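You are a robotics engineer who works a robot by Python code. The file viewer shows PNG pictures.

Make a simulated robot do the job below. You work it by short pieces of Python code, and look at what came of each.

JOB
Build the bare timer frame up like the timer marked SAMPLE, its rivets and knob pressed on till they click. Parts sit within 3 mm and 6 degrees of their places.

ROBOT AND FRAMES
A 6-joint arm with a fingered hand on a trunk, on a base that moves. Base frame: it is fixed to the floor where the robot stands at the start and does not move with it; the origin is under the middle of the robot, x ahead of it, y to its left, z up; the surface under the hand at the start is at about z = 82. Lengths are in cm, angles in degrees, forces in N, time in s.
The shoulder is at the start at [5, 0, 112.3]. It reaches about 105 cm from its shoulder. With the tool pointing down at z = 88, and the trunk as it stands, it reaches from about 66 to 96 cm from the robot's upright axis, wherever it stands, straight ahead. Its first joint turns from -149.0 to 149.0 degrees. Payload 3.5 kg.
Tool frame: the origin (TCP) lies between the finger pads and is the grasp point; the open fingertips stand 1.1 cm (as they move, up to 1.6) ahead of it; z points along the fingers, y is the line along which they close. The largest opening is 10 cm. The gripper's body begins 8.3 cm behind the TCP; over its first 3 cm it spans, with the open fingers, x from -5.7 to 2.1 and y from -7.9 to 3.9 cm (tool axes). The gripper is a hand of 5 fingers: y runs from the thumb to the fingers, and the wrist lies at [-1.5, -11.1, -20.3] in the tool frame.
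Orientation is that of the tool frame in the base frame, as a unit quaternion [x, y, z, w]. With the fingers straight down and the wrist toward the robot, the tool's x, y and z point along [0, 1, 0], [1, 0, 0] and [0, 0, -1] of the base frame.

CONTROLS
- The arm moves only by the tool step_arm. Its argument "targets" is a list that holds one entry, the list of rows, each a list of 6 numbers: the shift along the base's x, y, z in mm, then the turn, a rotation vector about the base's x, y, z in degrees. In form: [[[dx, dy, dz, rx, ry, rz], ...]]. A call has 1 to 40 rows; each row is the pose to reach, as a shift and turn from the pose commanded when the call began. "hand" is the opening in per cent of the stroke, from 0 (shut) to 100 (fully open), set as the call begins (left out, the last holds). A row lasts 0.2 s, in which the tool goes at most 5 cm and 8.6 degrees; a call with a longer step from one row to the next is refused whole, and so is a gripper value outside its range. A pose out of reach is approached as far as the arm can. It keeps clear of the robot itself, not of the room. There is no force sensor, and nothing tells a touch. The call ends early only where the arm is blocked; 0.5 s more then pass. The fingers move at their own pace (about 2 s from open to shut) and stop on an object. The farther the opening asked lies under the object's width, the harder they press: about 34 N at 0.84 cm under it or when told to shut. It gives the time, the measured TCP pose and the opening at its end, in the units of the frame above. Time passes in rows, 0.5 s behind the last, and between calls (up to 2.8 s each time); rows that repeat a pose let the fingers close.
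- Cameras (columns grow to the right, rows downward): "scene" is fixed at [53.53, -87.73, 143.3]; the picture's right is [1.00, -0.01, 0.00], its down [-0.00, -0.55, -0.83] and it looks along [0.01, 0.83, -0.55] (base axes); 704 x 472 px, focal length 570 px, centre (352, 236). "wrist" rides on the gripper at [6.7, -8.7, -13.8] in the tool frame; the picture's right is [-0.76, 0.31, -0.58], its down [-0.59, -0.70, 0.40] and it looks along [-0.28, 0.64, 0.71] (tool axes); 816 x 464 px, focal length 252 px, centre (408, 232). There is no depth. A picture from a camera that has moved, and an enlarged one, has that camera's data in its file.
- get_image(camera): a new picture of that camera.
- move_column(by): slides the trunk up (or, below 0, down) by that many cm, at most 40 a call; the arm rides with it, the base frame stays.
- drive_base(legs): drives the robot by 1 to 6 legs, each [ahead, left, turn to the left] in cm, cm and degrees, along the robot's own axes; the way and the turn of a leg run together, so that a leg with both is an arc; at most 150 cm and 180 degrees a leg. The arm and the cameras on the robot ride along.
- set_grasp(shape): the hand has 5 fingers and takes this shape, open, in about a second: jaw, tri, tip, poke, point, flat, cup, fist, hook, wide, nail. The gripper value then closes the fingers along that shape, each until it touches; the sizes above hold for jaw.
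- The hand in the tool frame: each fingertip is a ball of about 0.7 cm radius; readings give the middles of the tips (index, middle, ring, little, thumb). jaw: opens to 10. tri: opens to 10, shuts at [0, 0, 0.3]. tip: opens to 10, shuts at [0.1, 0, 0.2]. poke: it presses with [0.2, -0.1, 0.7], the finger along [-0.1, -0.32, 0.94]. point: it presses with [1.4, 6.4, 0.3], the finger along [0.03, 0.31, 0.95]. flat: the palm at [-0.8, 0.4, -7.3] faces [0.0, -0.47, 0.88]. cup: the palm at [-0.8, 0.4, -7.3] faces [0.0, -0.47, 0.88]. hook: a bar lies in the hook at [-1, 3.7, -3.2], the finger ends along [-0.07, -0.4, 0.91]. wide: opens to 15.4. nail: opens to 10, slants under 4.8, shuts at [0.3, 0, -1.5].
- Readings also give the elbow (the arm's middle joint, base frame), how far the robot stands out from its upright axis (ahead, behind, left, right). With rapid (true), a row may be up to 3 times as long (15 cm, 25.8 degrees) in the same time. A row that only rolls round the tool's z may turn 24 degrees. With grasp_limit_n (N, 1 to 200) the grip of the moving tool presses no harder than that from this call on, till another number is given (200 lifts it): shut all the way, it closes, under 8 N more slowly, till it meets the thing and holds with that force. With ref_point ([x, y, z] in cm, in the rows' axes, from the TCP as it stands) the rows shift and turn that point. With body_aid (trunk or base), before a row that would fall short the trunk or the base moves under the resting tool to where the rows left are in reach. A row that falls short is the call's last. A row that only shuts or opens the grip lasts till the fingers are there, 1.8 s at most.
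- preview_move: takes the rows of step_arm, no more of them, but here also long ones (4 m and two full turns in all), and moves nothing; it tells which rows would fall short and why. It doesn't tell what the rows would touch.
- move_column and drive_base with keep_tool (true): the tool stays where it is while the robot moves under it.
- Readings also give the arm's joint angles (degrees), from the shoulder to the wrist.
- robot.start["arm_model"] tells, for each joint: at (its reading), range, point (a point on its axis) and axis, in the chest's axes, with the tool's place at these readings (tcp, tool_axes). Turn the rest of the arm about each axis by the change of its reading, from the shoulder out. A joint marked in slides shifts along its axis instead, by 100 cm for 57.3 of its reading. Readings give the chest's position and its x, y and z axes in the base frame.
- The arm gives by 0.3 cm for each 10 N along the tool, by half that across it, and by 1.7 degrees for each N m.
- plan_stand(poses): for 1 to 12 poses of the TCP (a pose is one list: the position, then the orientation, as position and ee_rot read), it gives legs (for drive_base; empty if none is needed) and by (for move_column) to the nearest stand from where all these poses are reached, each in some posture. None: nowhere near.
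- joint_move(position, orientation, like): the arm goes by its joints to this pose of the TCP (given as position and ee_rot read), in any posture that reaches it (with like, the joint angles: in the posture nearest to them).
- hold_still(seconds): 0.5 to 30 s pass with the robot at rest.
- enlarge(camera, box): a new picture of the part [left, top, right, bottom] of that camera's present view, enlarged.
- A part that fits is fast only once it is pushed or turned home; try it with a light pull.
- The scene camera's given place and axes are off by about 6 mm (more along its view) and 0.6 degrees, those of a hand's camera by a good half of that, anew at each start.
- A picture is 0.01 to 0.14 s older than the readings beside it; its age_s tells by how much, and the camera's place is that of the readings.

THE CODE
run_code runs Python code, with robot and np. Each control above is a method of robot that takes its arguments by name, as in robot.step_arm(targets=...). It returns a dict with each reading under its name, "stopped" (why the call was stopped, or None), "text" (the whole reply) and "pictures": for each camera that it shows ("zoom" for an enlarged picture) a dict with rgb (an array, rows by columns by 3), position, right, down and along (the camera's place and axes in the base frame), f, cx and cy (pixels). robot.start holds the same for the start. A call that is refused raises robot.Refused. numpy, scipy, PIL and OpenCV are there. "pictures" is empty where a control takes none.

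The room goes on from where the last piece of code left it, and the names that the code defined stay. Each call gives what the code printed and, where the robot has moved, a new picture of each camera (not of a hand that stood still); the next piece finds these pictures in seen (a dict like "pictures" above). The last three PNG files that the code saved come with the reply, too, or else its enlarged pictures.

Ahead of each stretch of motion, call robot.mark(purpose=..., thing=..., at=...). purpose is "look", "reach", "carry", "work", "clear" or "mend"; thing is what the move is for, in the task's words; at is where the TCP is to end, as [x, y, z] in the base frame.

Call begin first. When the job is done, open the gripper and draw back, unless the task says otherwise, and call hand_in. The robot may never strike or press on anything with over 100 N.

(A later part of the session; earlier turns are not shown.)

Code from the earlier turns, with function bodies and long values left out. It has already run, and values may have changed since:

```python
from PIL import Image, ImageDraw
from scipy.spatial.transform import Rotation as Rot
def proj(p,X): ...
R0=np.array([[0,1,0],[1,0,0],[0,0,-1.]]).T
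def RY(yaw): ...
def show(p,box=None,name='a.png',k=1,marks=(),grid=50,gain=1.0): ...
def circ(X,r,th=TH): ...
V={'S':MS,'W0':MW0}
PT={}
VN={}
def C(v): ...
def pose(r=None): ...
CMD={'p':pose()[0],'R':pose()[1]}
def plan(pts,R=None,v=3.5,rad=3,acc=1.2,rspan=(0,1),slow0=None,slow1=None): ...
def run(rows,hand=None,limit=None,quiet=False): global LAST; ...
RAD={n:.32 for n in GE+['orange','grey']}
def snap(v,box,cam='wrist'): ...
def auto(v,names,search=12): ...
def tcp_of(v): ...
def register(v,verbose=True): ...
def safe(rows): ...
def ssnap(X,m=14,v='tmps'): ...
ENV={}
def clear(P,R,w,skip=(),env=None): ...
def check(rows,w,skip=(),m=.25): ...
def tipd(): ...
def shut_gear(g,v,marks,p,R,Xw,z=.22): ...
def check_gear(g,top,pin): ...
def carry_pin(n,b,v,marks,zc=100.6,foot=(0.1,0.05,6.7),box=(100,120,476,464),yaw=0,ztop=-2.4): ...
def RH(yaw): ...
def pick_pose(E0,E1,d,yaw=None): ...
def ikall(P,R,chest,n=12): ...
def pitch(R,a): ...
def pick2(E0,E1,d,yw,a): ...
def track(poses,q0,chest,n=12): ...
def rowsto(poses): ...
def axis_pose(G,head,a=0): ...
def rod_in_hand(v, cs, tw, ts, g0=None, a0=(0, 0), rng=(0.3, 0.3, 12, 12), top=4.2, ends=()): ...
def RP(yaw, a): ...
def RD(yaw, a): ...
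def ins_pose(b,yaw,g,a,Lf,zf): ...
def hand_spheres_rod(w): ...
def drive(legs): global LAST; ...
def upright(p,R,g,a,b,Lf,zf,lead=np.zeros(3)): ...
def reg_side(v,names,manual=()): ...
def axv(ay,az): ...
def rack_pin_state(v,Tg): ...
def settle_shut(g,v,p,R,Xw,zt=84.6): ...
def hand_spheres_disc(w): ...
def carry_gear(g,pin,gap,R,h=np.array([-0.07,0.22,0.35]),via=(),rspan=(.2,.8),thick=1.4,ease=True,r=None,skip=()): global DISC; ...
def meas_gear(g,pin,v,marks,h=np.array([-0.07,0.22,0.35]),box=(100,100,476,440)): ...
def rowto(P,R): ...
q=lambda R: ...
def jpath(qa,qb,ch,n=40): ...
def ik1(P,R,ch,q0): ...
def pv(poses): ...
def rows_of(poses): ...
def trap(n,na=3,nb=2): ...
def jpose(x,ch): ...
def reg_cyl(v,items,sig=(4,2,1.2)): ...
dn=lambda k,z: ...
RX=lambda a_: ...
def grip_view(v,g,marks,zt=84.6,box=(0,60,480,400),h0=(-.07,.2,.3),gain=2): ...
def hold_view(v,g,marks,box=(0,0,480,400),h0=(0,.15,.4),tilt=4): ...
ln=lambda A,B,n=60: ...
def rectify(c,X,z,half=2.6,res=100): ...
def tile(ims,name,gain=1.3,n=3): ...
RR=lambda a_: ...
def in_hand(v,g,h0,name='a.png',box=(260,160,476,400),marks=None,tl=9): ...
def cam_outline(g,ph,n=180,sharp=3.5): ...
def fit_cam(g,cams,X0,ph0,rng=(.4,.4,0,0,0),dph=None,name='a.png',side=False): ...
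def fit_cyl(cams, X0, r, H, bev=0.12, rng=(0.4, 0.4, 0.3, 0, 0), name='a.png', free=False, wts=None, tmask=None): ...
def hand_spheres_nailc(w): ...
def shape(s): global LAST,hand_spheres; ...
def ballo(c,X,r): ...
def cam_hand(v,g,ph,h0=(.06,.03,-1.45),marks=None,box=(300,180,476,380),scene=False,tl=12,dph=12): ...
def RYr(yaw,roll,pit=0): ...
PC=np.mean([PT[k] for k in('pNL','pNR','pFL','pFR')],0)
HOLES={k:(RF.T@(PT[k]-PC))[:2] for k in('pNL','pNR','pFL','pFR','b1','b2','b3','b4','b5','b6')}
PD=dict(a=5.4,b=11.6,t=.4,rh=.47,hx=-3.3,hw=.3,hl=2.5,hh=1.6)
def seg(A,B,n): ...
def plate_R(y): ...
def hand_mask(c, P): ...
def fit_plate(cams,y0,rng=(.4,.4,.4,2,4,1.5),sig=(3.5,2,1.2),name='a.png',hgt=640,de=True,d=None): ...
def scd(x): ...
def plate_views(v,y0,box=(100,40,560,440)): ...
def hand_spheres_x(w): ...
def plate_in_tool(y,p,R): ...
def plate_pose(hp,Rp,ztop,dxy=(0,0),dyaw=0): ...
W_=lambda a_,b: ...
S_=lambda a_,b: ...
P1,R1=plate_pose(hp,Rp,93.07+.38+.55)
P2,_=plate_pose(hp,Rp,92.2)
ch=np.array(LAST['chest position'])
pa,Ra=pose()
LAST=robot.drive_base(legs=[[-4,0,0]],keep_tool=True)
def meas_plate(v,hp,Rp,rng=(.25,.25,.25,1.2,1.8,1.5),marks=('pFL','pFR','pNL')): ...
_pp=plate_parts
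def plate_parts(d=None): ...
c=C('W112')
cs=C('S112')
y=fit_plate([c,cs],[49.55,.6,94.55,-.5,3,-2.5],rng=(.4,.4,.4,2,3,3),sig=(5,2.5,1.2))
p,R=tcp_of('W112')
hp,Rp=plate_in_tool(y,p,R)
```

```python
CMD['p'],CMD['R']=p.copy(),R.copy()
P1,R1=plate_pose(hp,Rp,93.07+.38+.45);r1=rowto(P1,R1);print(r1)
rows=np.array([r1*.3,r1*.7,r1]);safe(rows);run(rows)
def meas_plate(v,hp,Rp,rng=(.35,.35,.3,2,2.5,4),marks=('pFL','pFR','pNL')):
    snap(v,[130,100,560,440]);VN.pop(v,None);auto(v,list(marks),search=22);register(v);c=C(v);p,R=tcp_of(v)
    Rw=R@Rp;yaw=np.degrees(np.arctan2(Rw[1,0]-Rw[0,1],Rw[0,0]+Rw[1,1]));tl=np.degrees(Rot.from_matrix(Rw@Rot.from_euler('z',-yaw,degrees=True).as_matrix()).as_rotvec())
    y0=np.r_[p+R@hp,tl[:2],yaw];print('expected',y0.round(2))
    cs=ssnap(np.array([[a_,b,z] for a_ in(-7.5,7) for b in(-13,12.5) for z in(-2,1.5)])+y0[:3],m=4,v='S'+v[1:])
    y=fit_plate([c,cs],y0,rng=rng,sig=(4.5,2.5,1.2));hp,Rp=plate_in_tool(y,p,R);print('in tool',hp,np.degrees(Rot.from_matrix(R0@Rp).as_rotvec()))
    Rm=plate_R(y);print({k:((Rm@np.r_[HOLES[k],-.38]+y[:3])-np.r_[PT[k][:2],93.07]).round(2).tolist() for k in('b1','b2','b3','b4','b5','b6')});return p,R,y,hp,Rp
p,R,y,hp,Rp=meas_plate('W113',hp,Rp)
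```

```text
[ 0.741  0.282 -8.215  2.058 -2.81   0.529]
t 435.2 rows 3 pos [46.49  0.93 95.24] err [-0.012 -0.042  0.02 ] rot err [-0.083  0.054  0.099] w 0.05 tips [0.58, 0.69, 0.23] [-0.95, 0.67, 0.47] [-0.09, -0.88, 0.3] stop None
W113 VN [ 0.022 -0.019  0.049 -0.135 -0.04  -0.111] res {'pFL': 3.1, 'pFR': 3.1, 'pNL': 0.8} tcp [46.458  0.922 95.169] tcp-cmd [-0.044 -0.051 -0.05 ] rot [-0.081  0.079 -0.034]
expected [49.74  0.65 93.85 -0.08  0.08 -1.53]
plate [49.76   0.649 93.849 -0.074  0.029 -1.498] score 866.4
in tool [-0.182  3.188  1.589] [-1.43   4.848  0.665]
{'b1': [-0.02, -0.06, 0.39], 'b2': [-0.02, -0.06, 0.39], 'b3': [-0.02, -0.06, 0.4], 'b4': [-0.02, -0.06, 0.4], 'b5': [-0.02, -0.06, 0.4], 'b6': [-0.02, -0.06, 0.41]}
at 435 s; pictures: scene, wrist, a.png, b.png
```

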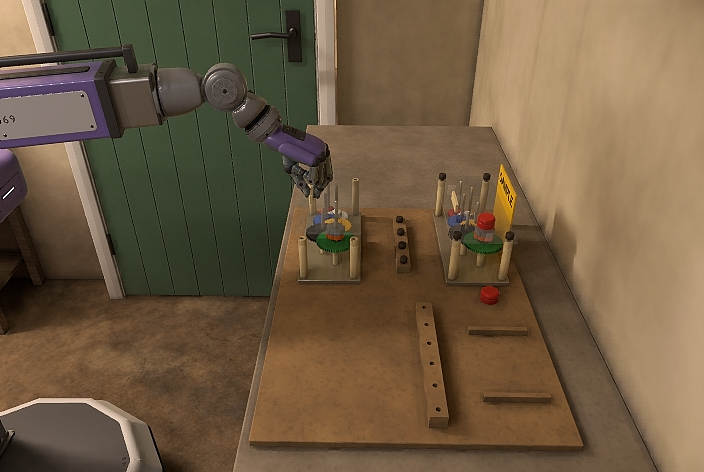

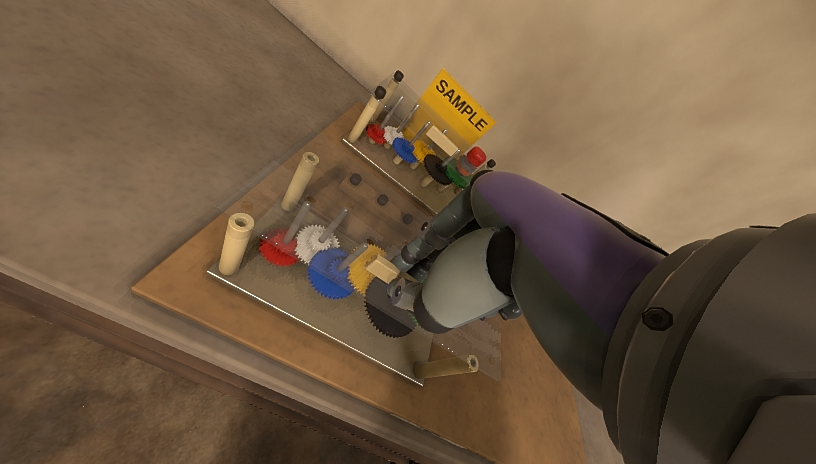

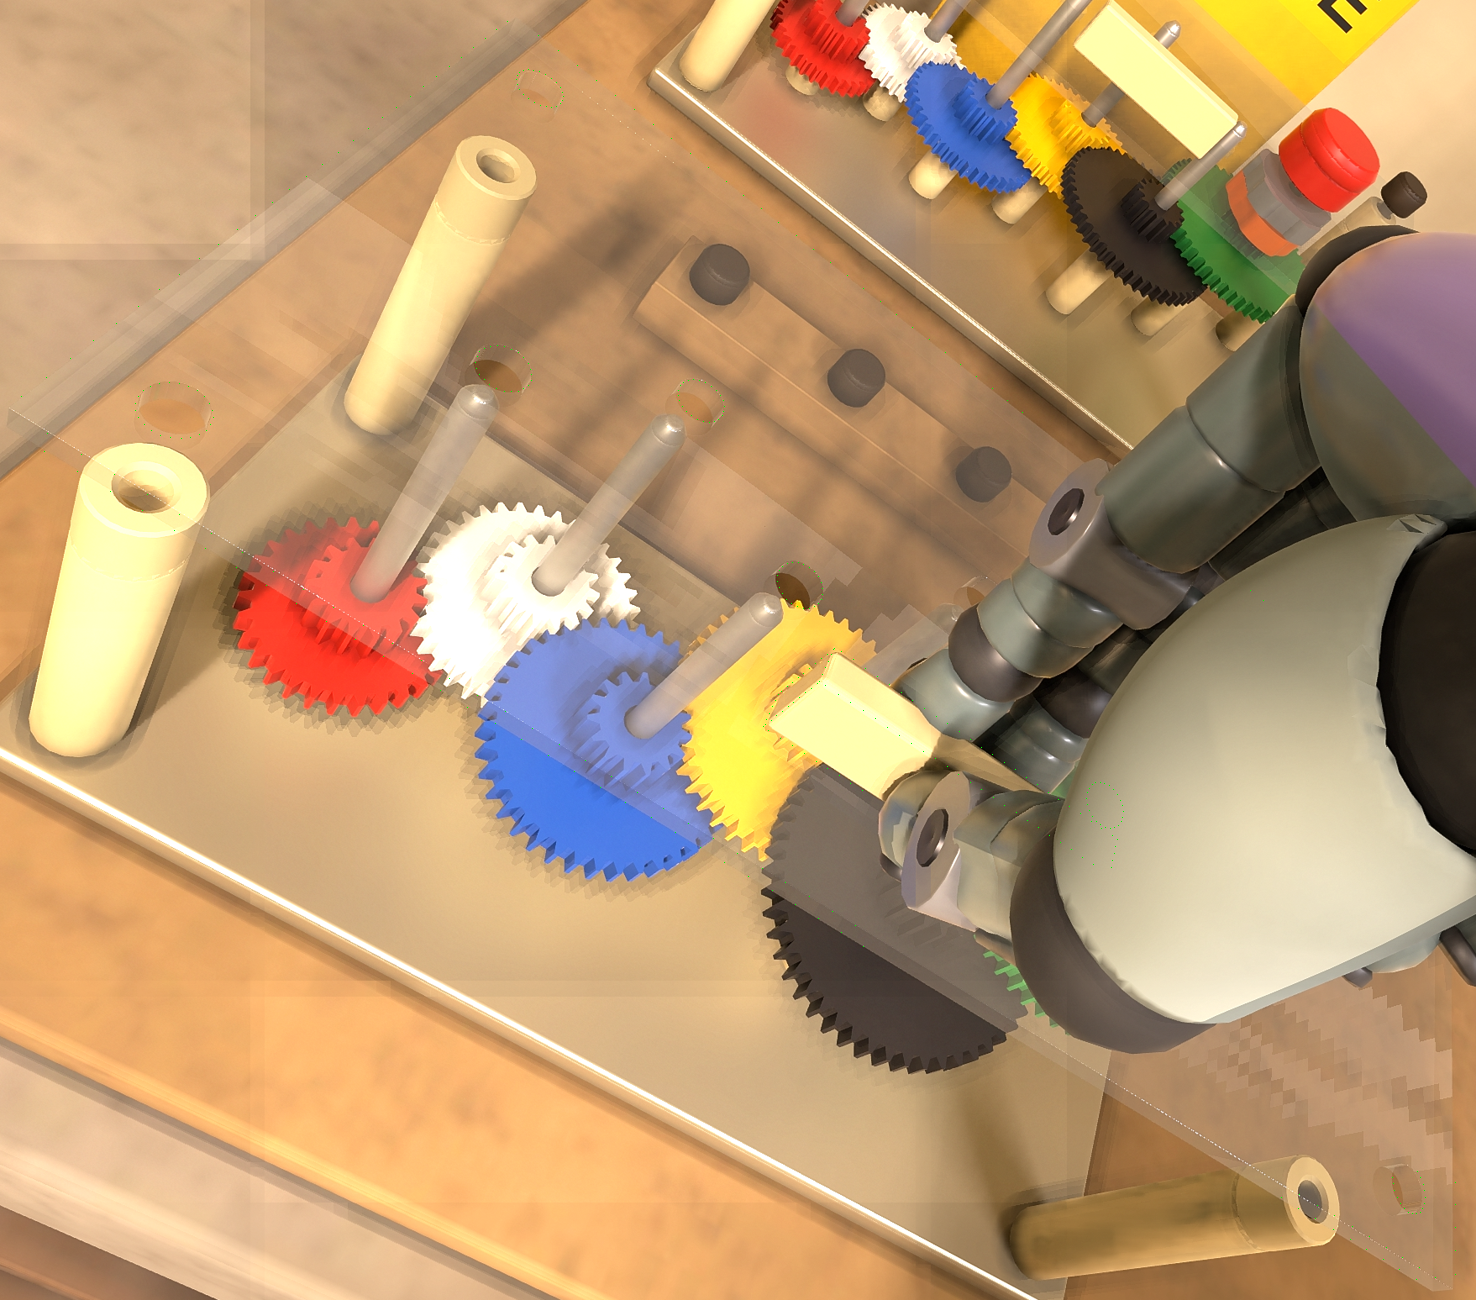

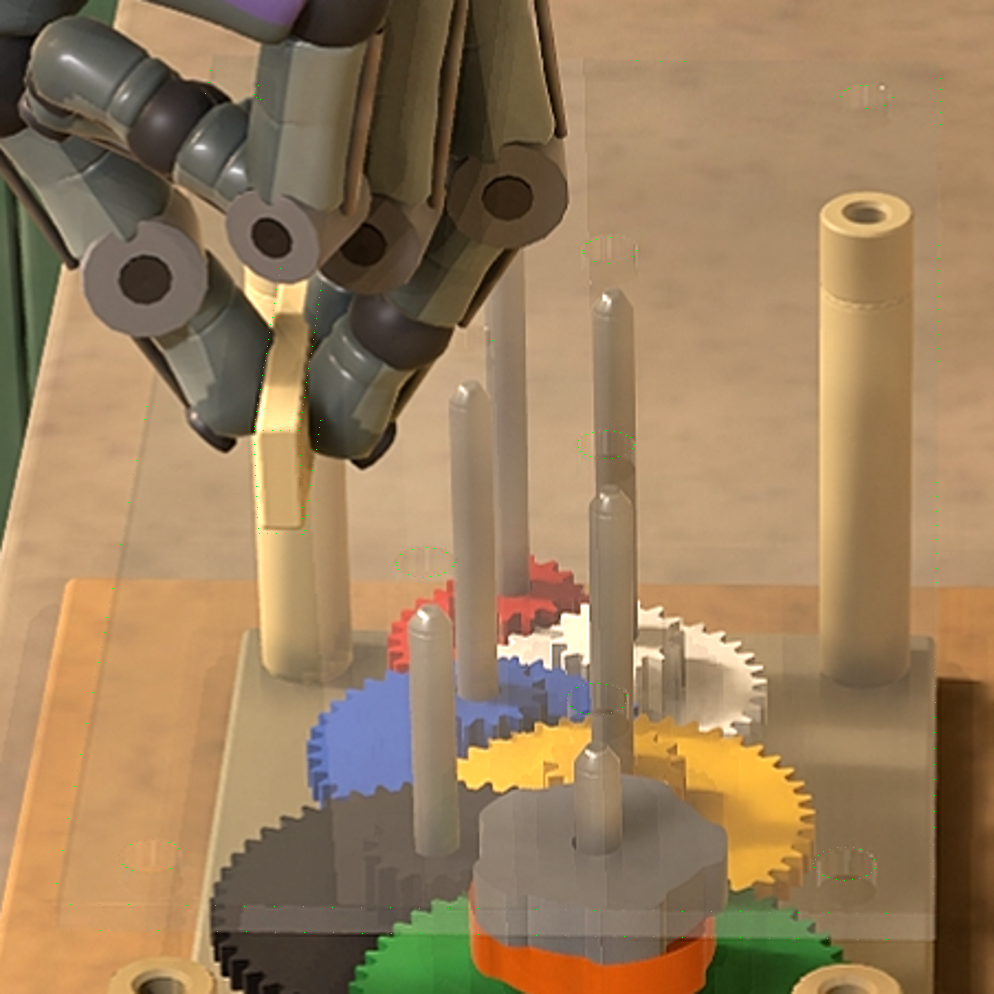

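```python
import inspect
CMD['p'],CMD['R']=p.copy(),R.copy()
Pt,Rt=plate_pose(hp,Rp,92.75);print(Pt,np.degrees(Rot.from_matrix(Rt@CMD['R'].T).as_rotvec()))
robot.mark(purpose='carry',thing='clear top plate',at=(Pt-[0,0,.5]).round(1).tolist())
rows=rows_of([(Pt+[0,0,dz],Rt) for dz in (.9,.7,.55,.4,.2,0)])
safe(rows);run(rows)
p,R,y,hp2,Rp2=meas_plate('W114',hp,Rp)
```

```text
[46.48   0.978 94.069] [ 0.074 -0.029  0.004]
t 436.7 rows 6 pos [46.47  0.98 94.2 ] err [-0.01   0.002  0.131] rot err [-0.076  0.004  0.129] w 0.07 tips [0.58, 0.69, 0.23] [-0.95, 0.67, 0.47] [-0.23, -0.83, 0.33] stop None
W114 VN [ 0.027 -0.01  -0.005  0.113 -0.011 -0.088] res {'pFL': 0.8, 'pFR': 0.7, 'pNL': 0.6} tcp [46.49  1.09 94.13] tcp-cmd [0.009 0.112 0.062] rot [-0.002  0.107  0.012]
expected [49.79  0.82 92.81 -0.    0.11 -1.48]
plate [49.805  0.764 92.779 -0.233  0.208 -1.435] score 834.8
in tool [-0.239  3.202  1.616] [-1.663  4.943  0.721]
{'b1': [0.01, 0.05, -0.7], 'b2': [0.01, 0.06, -0.7], 'b3': [0.02, 0.05, -0.68], 'b4': [0.02, 0.06, -0.67], 'b5': [0.02, 0.05, -0.65], 'b6': [0.03, 0.06, -0.65]}
at 437 s; pictures: scene, wrist, a.png, b.png
```

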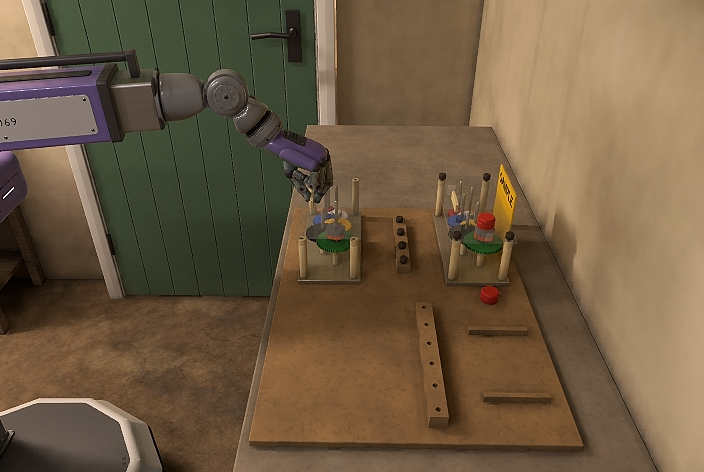

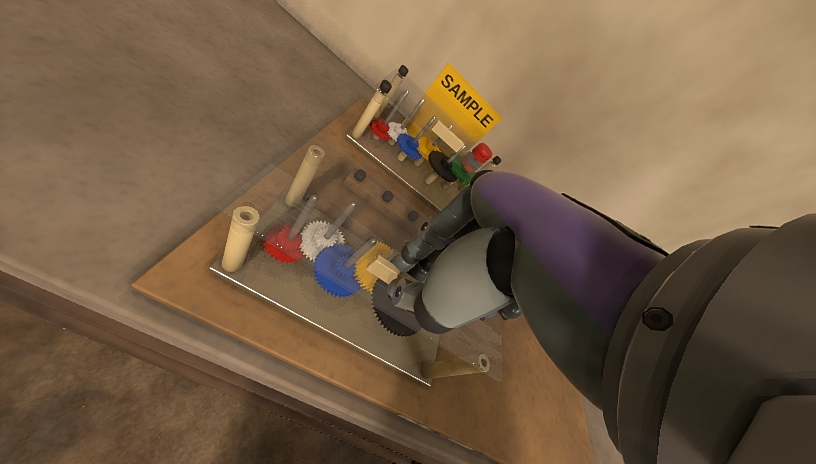

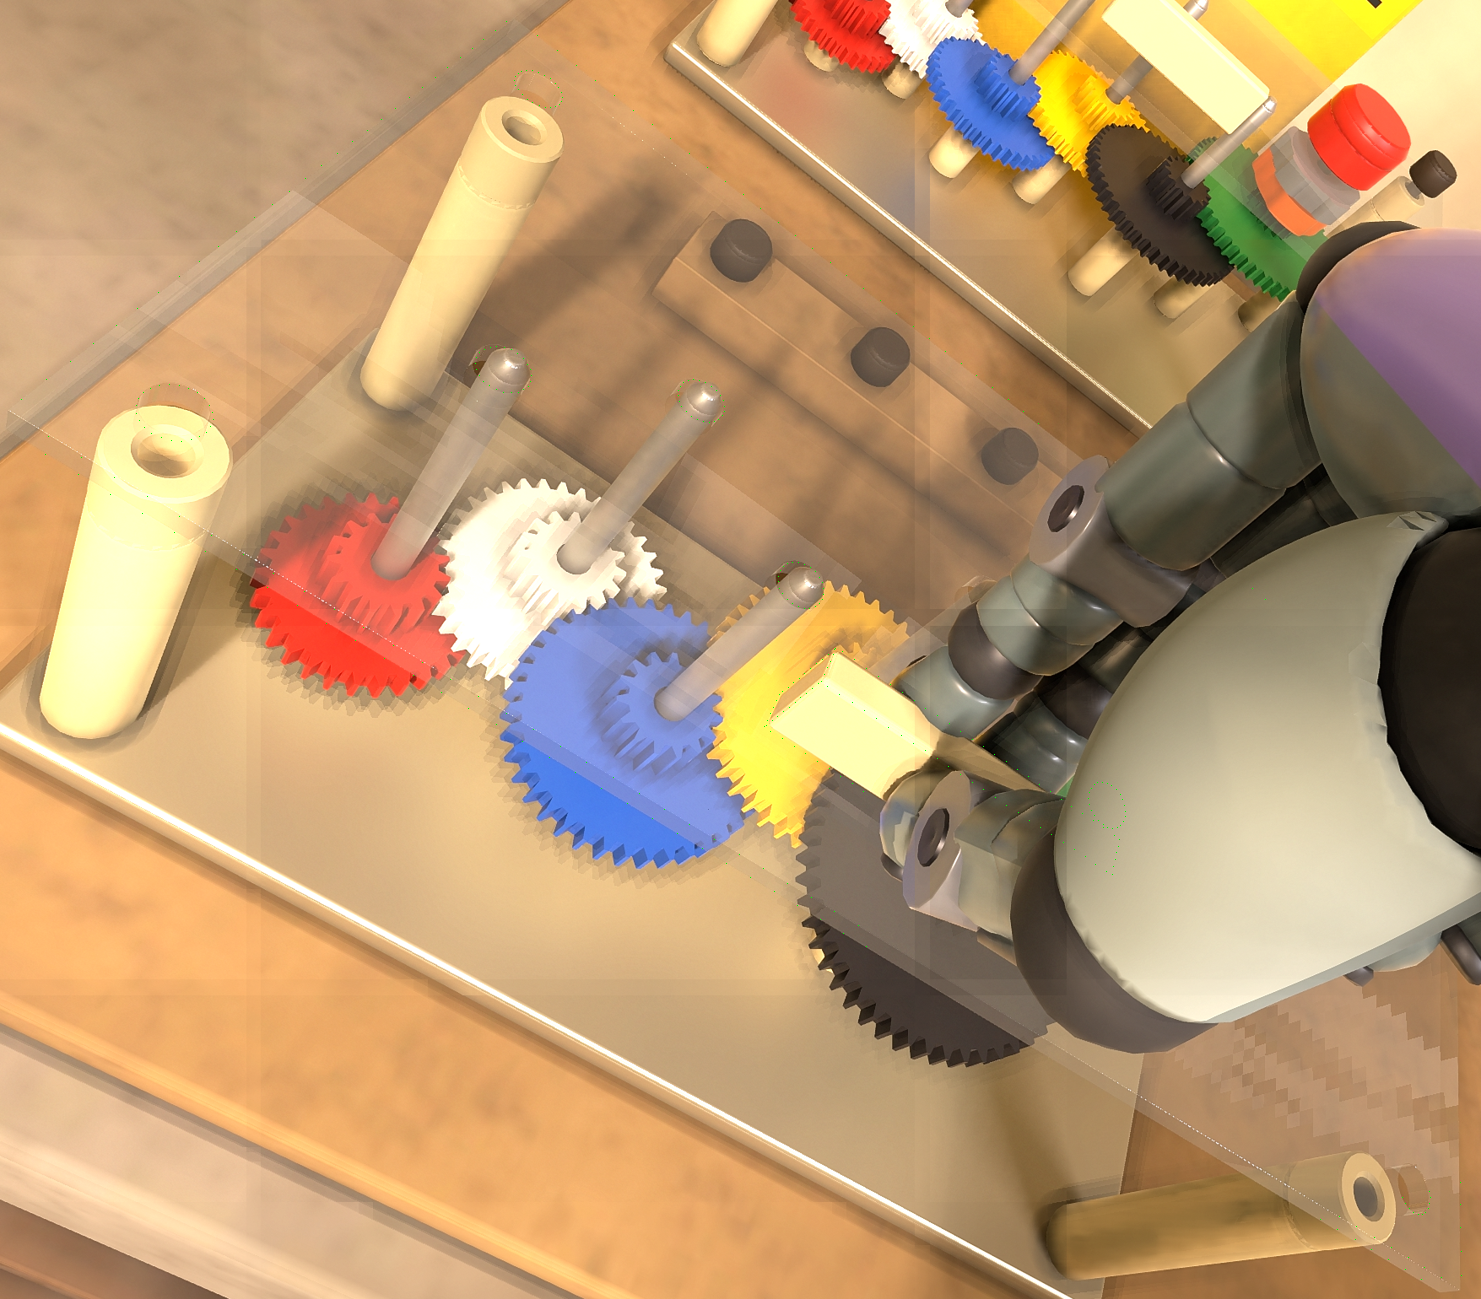

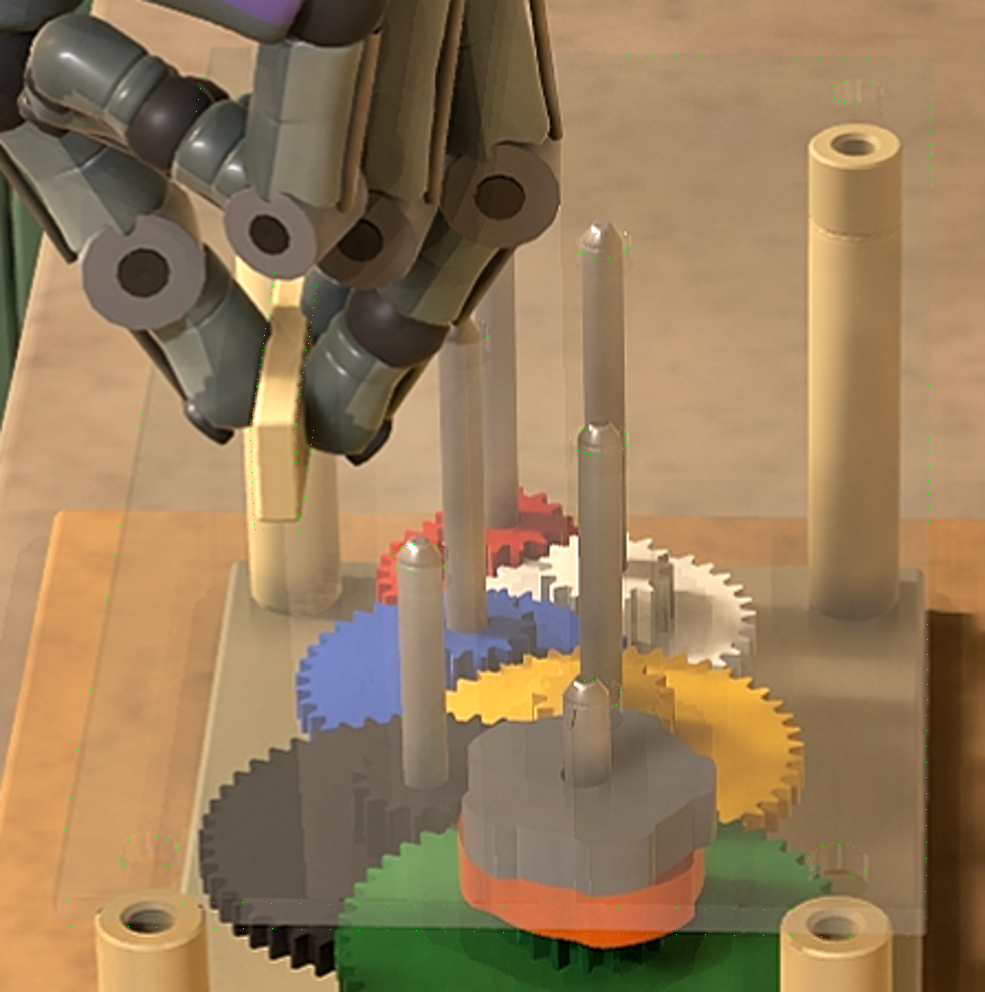

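```python
hp,Rp=hp2,Rp2
rows=np.array([[-.1,-.3,-2,.1,-.1,0],[-.2,-.5,-4,.15,-.15,-.05],[-.2,-.5,-5.4,.2,-.2,-.05]])
safe(rows);run(rows)
p,R,y,hp2,Rp2=meas_plate('W115',hp,Rp)
```

```text
t 437.5 rows 3 pos [46.4   0.95 93.7 ] err [-0.06   0.022  0.171] rot err [ 0.203 -0.129  0.196] w 0.07 tips [0.58, 0.69, 0.23] [-0.95, 0.67, 0.47] [-0.23, -0.83, 0.33] stop None
W115 VN [ 0.018 -0.073  0.052  0.081 -0.041  0.031] res {'pFL': 2.0, 'pFR': 3.0, 'pNL': 0.6} tcp [46.49   0.975 93.648] tcp-cmd [0.03  0.048 0.119] rot [ 0.272 -0.123  0.098]
expected [49.82  0.66 92.32  0.24 -0.22 -1.4 ]
plate [49.84   0.539 92.239 -1.076 -0.032 -2.106] score 738.3
in tool [-0.364  3.224  1.694] [-3.015  5.073  0.072]
{'b1': [0.14, -0.17, -1.36], 'b2': [0.12, -0.19, -1.32], 'b3': [0.09, -0.16, -1.27], 'b4': [0.06, -0.19, -1.21], 'b5': [0.02, -0.16, -1.15], 'b6': [-0.01, -0.18, -1.09]}
at 438 s; pictures: scene, wrist, a.png, b.png
```

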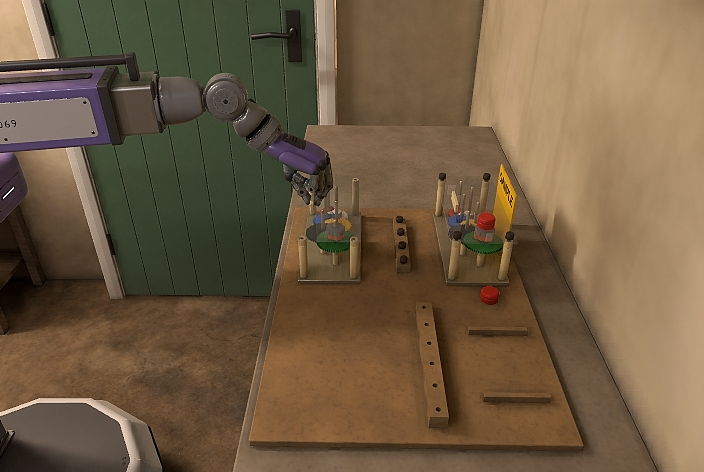

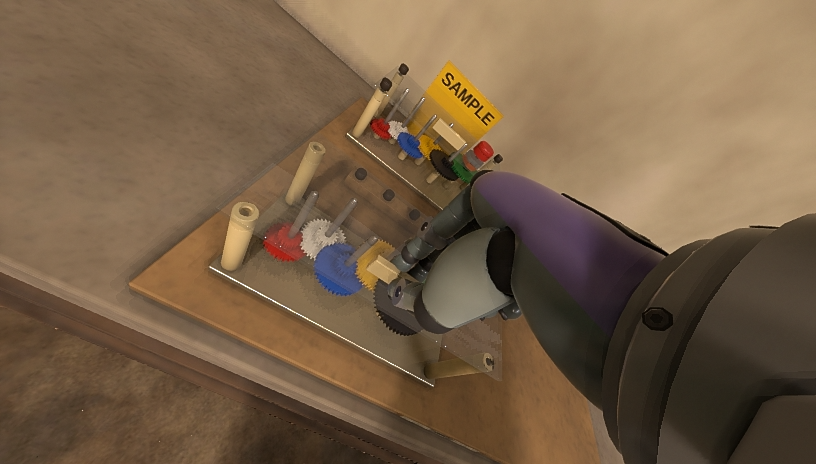

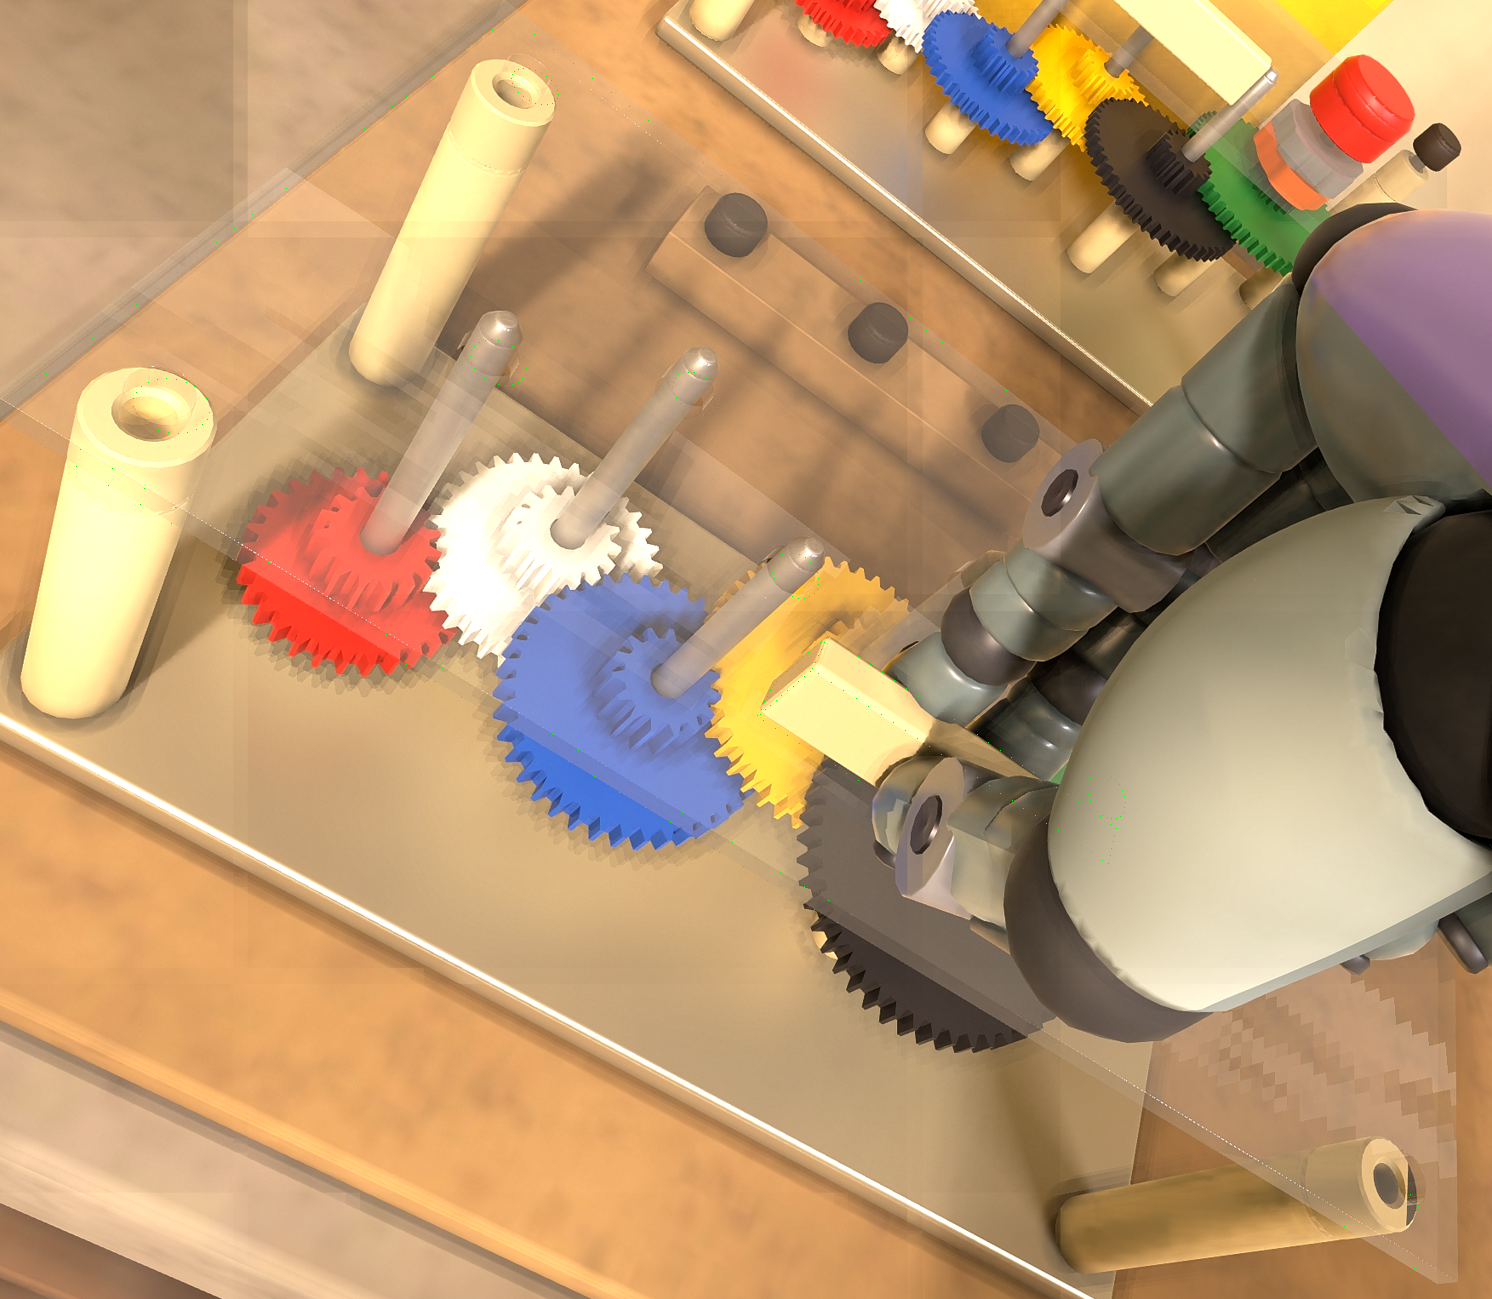

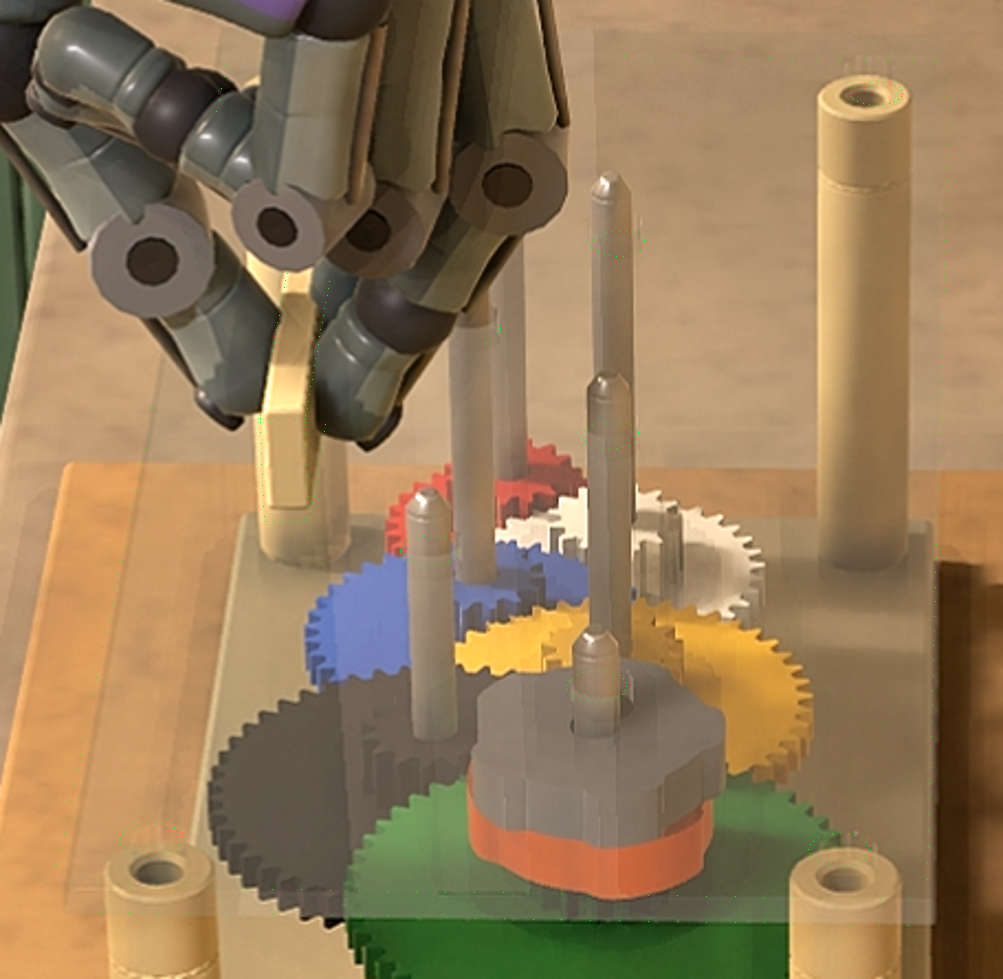

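```python
ENV['plate']=('b',np.array([43.9,-11.1,91.87]),np.array([55.7,12.5,92.26]))
ENV['handle']=('b',np.array([46.1,-1.8,92.26]),np.array([46.9,3.4,93.86]))
DISC=None
for k in('v4','v3','v2','v1'):
    for yaw in(0,-15,-30,15):
        P=np.r_[PT[k][:2]-[.1,-.18],85.9]
        print(k,yaw,clear(P,RY(yaw),2.6,skip=(k,'rivrack')),clear(P,RY(yaw),2.6,skip=(k,)))
# sample rivets
ims=[]
for v in('W72','W95','S100'):
    c=C(v)
    for k in('spNL','spNR','spFL','spFR'):
        u=proj(c,PT.get(k,ENV[k][1])-[0,0,1.2])
        if 60<u[0]<c['rgb'].shape[1]-60 and 60<u[1]<c['rgb'].shape[0]-60:
            s=c['f']/np.linalg.norm(c['position']-ENV[k][1]);print(v,k,s)
            ims.append(show(c,np.r_[u-2.2*s,u+2.2*s],None,k=380/(4.4*s),gain=1.5,grid=0))
I=Image.new('RGB',(380*4,380*((len(ims)+3)//4)))
for i,m in enumerate(ims): I.paste(m,(380*(i%4),380*(i//4)))
I.save('a.png')
```

```text
v4 0 (1.33, 'plate', 'thumb') (0.23, 'rivrack', 'thumb')
v4 -15 (1.37, 'plate', 'thumb') (0.16, 'rivrack', 'middle')
v4 -30 (1.62, 'board', 'thumb') (0.1, 'rivrack', 'thumb')
v4 15 (1.61, 'plate', 'thumb') (0.18, 'rivrack', 'index')
v3 0 (1.22, 'plate', 'thumb') (0.25, 'rivrack', 'index')
v3 -15 (1.26, 'plate', 'thumb') (0.13, 'rivrack', 'middle')
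v3 -30 (1.6, 'plate', 'thumb') (0.1, 'rivrack', 'middle')
v3 15 (1.5, 'plate', 'thumb') (0.13, 'rivrack', 'index')
v2 0 (1.13, 'plate', 'thumb') (0.2, 'rivrack', 'index')
v2 -15 (1.16, 'plate', 'thumb') (0.11, 'rivrack', 'middle')
v2 -30 (1.51, 'plate', 'thumb') (0.1, 'rivrack', 'middle')
v2 15 (1.4, 'plate', 'thumb') (0.11, 'rivrack', 'index')
v1 0 (1.03, 'plate', 'thumb') (0.16, 'rivrack', 'index')
v1 -15 (1.06, 'plate', 'thumb') (0.1, 'rivrack', 'middle')
v1 -30 (1.41, 'plate', 'thumb') (0.22, 'rivrack', 'middle')
v1 15 (1.3, 'plate', 'thumb') (0.1, 'rivrack', 'index')
W72 spNL 40.344136284820735
W72 spNR 32.83719275907118
W72 spFL 34.963526210396694
W72 spFR 29.711298881499808
W95 spNL 78.2816420146482
W95 spNR 55.057561323256664
S100 spNL 36.099941581806966
S100 spNR 35.41538845256512
at 438 s; pictures: a.png
```

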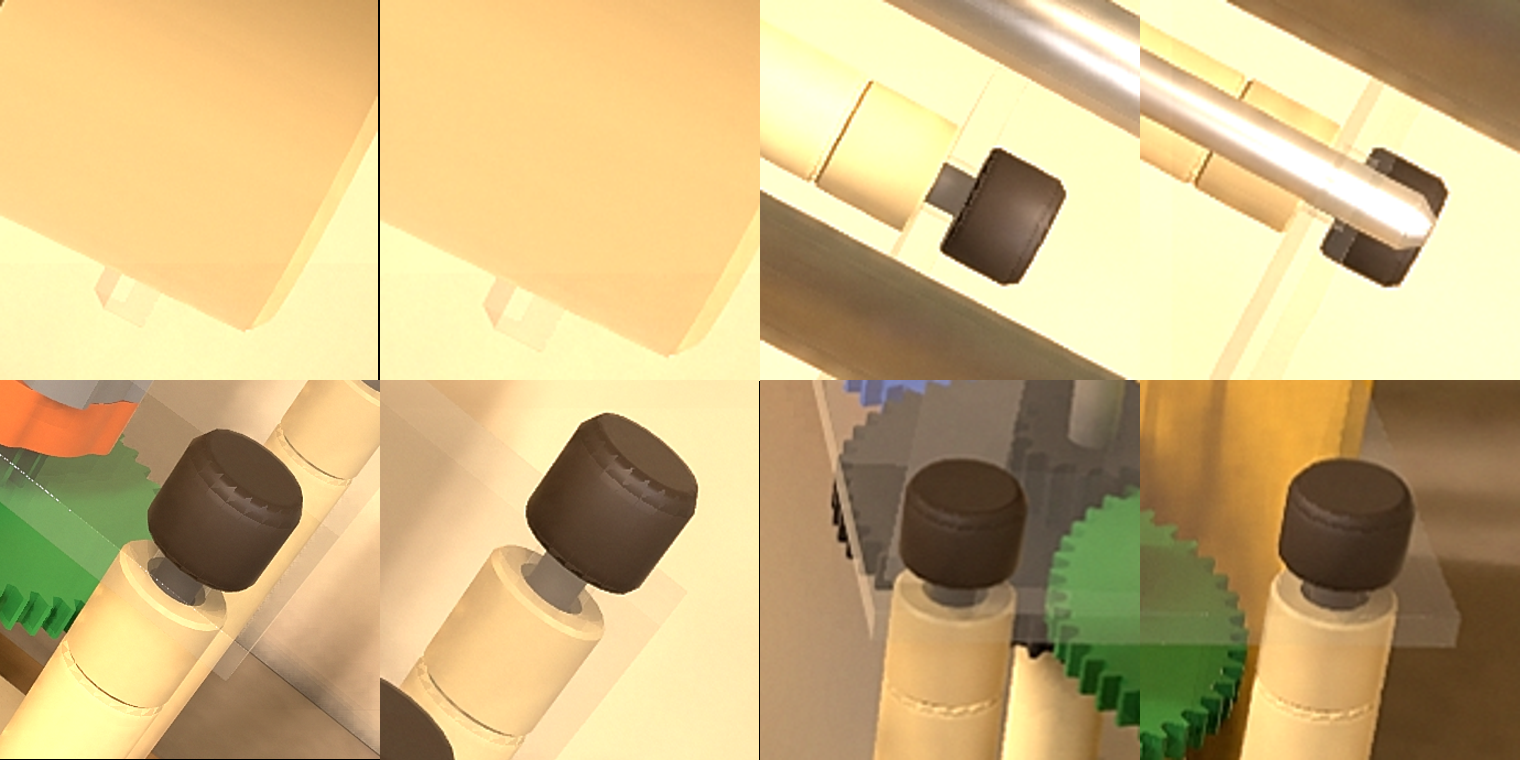

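```python
EXTRA=None;DISC=None
CMD['p'],CMD['R']=p.copy(),R.copy()
Pu=np.r_[CMD['p'][:2],96.3]
robot.mark(purpose='clear',thing='clear top plate',at=Pu.round(1).tolist())
rows=np.array([[0,0,0,0,0,0],[0,0,0,0,0,0],[0,0,3,0,0,0],[0,0,10,0,0,0],[0,0,20,0,0,0],[0,0,26.5,0,0,0.]])
check(rows,2.6,skip=('handle','plate'),m=.1);safe(rows);run(rows,hand=26)
Ph=np.r_[PT['v4'][:2]+[-.1,.1],88.0]
robot.mark(purpose='reach',thing='rivet',at=np.r_[Ph[:2],85.9].round(1).tolist())
rows=plan([[56,4.5,97.2],[Ph[0]+.2,Ph[1],96],Ph],RY(0),v=3.5,rad=3)
check(rows,2.6,m=.4);safe(rows);run(rows)
```

```text
clearance (0.98, 'pin3', 'index', [46.5, 1.0, 93.6])
t 440.1 rows 6 pos [46.63  0.96 96.26] err [ 0.14  -0.015 -0.038] rot err [-0.147 -0.088  0.011] w 2.66 tips [0.8, 1.98, 0.4] [-0.88, 2.09, 0.46] [0.04, -2.09, 0.3] stop None
clearance (1.08, 'sampletop', 'middle', [62.9, 6.9, 90.7])
t 442.5 rows 10 pos [62.92  6.83 87.82] err [ 0.094 -0.02  -0.18 ] rot err [-0.081 -0.081 -0.   ] w 2.66 tips [0.8, 1.98, 0.4] [-0.88, 2.09, 0.46] [0.04, -2.09, 0.3] stop None
at 443 s; pictures: scene, wrist
```

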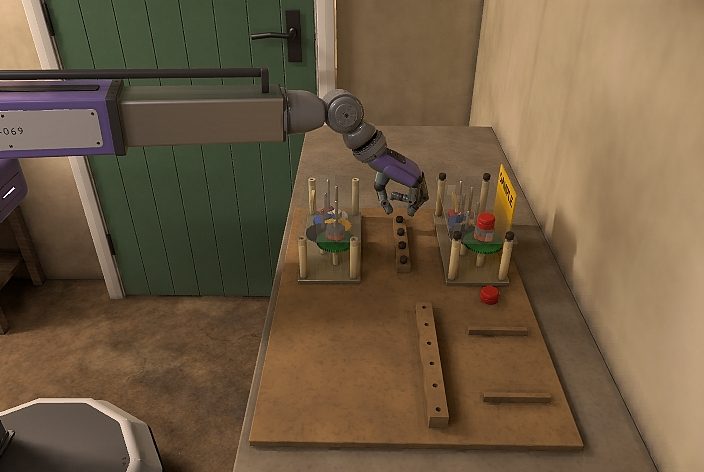

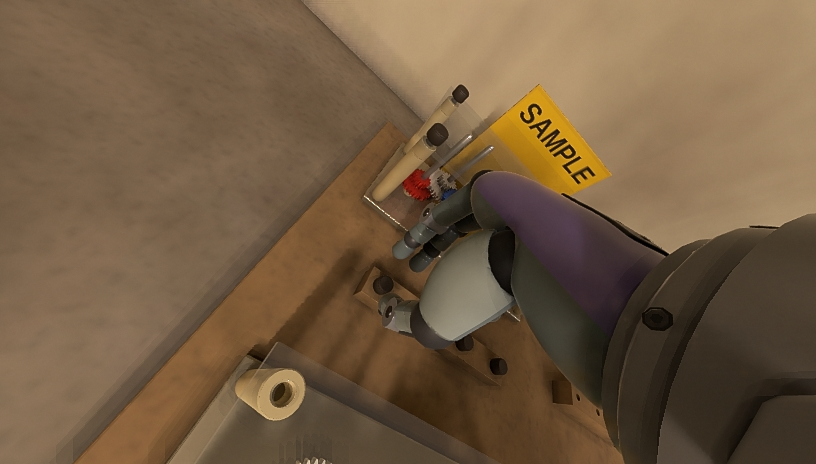

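```python
snap('W116',[220,230,520,440]);VN.pop('W116',None)
print(RAD)
it=auto('W116',['pFR'],search=40);register('W116')
c=C('W116');p,R=tcp_of('W116')
cs=ssnap(np.array([PT[k] for k in('v1','v4')]),m=16,v='S116')
yv=fit_cyl([c,cs],PT['v4'],.7,1.0,bev=.14,rng=(.3,.3,.2,0,0),name='a.png')
print('in tool',R.T@(yv[:3]-p))
cs2=ssnap(np.array([[a_,b,z] for a_ in(-6.5,6.5) for b in(-13,12.5) for z in(-1.5,1.5)])+np.r_[PC[:2],92.26],m=4,v='S116b')
show(cs2,None,'b.png',k=1,gain=1.4,grid=0)
u=proj(c,PT['pFR']);show(c,np.r_[u-330,u+330],'c.png',k=1.4,gain=1.6,grid=0,marks=[proj(c,circ(np.r_[PT['pFR'][:2],z],.385)) for z in(91.87,92.26)])
```

```text
{'red': 0.32, 'white': 0.32, 'blue': 0.32, 'yellow': 0.32, 'black': 0.32, 'green': 0.32, 'orange': 0.32, 'grey': 0.32, 'pFL': 0.68, 'pFR': 0.68, 'pNL': 0.68, 'pNR': 0.68, 'b1': 0.58, 'b2': 0.58, 'b3': 0.58, 'b4': 0.58, 'b5': 0.58, 'b6': 0.58, 'k5': 0.37}
W116 VN [-0.001  0.006 -0.001 -0.055 -0.01   0.001] res {'pFR': 0.1} tcp [62.886  6.862 87.95 ] tcp-cmd [ 0.06   0.012 -0.05 ] rot [ 0.051 -0.097 -0.2  ]
top [62.975  6.841 85.87 ] tilt [ 0. -0.] 
in tool [-0.023  0.086  2.08 ]
at 443 s; pictures: a.png, b.png, c.png
```

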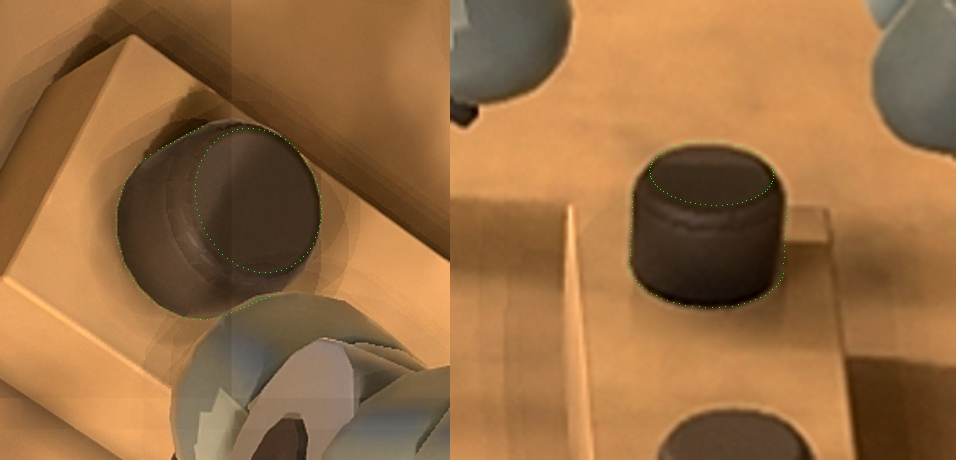

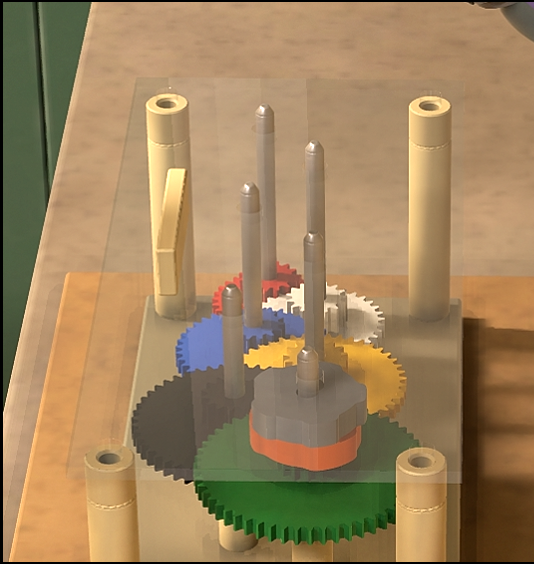

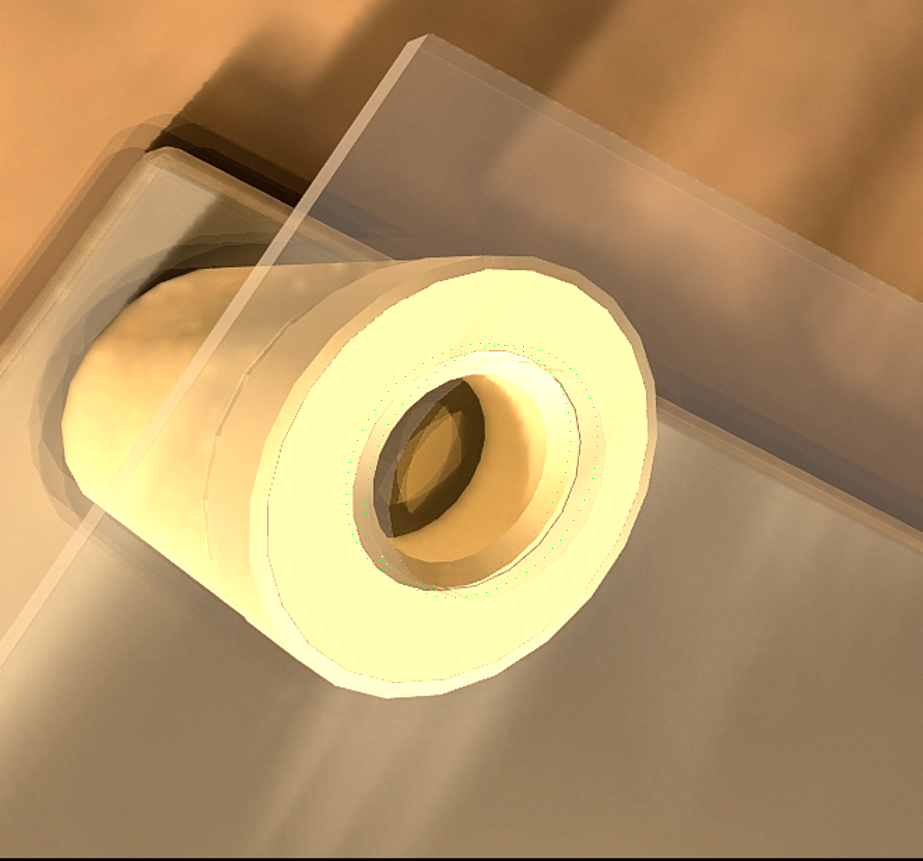

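```python
for k,v_ in V.items():
    if 'tips' in v_ and k.startswith('W'):
        t=np.array(v_['tips']);d=t[0,1]-t[4,1]
        if t[0,2]>-.5 and 1.9<d<3.6 and t[2,2]<-2: print(k,t[0],t[1],t[4],round(d,2))
T3=np.array([[.72,1.25,.33],[-.92,1.3,.46],[-.08,-1.4,.31]])
for roll,pit in[(0,0),(4,0),(-4,0),(0,2),(0,-2)]:
    print(roll,pit,(T3@RYr(0,roll,pit).T)[:,2])
```

```text
W6 [0.11 1.49 0.25] [-0.83 -1.19 -3.31] [ 0.03 -1.57  0.23] 3.06
W7 [0.16 1.58 0.25] [-0.97 -1.16 -3.17] [ 0.01 -1.6   0.28] 3.18
W8 [0.16 1.31 0.27] [-0.97 -1.16 -3.17] [ 0.08 -1.41  0.35] 2.72
W10 [0.01 1.41 0.27] [-0.89 -1.06 -3.21] [ 0.   -1.44  0.28] 2.85
W11 [0.16 1.65 0.45] [-0.84 -1.08 -3.19] [-0.01 -1.79  0.24] 3.44
W12 [0.05 1.48 0.38] [-0.9  -1.25 -3.19] [-0.03 -1.52  0.29] 3.0
W15 [0.13 1.33 0.37] [-0.87 -1.17 -3.1 ] [-0.04 -1.41  0.26] 2.74
W16 [0.13 1.33 0.37] [-0.87 -1.17 -3.1 ] [-0.04 -1.41  0.26] 2.74
W35 [0.98 1.67 0.47] [-0.91  1.71  0.36] [ 0.   -1.7   0.32] 3.37
W36 [0.89 1.41 0.43] [-0.88  1.26  0.31] [ 0.11 -1.22  0.14] 2.63
W37 [0.89 1.41 0.43] [-0.89  1.16  0.47] [ 0.01 -1.24  0.23] 2.65
W38 [0.84 1.29 0.26] [-0.83  1.07  0.41] [-0.05 -1.23  0.29] 2.52
W42 [0.94 1.32 0.45] [-0.94  1.08  0.42] [ 0.07 -1.29  0.18] 2.61
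W43 [0.94 1.32 0.45] [-0.78  1.08  0.35] [ 0.07 -1.29  0.18] 2.61
W66 [0.93 1.54 0.44] [-0.87  0.99  0.22] [-0.01 -1.34  0.16] 2.88
W67 [0.7  1.33 0.36] [-0.89  0.93  0.41] [ 0.11 -1.29  0.29] 2.62
W76 [0.82 1.39 0.41] [-0.81  1.12  0.4 ] [ 0.02 -1.44  0.13] 2.83
W79 [0.76 1.43 0.42] [-0.78  1.02  0.42] [ 0.02 -1.33  0.31] 2.76
W80 [0.92 1.34 0.43] [-0.94  1.01  0.46] [ 0.02 -1.33  0.31] 2.67
W83 [0.84 1.27 0.25] [-0.92  0.94  0.42] [ 0.02 -1.15  0.2 ] 2.42
W84 [0.81 1.3  0.37] [-0.92  0.94  0.42] [ 0.12 -1.39  0.17] 2.69
W85 [0.81 1.3  0.37] [-0.92  0.94  0.42] [ 0.12 -1.39  0.17] 2.69
W86 [0.78 1.38 0.32] [-0.92  0.94  0.42] [-0.02 -1.29  0.33] 2.67
W88 [0.88 1.23 0.34] [-0.94  0.87  0.43] [ 0.04 -1.2   0.24] 2.43
W90 [0.85 1.72 0.41] [-0.95  1.88  0.42] [-0.07 -1.87  0.35] 3.59
W91 [0.8  1.38 0.4 ] [-0.92  0.96  0.36] [ 0.   -1.1   0.17] 2.48
W94 [0.93 1.31 0.3 ] [-0.82  1.02  0.48] [-0.04 -1.31  0.29] 2.62
W95 [0.86 1.2  0.26] [-0.88  0.93  0.36] [-0.04 -1.31  0.29] 2.51
W109 [0.92 1.59 0.4 ] [-0.92  1.65  0.42] [ 0.02 -1.68  0.36] 3.27
0 0 [-0.33 -0.46 -0.31]
4 0 [-0.279 -0.523 -0.315]
-4 0 [-0.379 -0.395 -0.304]
0 2 [-0.373 -0.505 -0.261]
0 -2 [-0.286 -0.414 -0.359]
at 443 s; pictures: none, as the robot has not moved
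```

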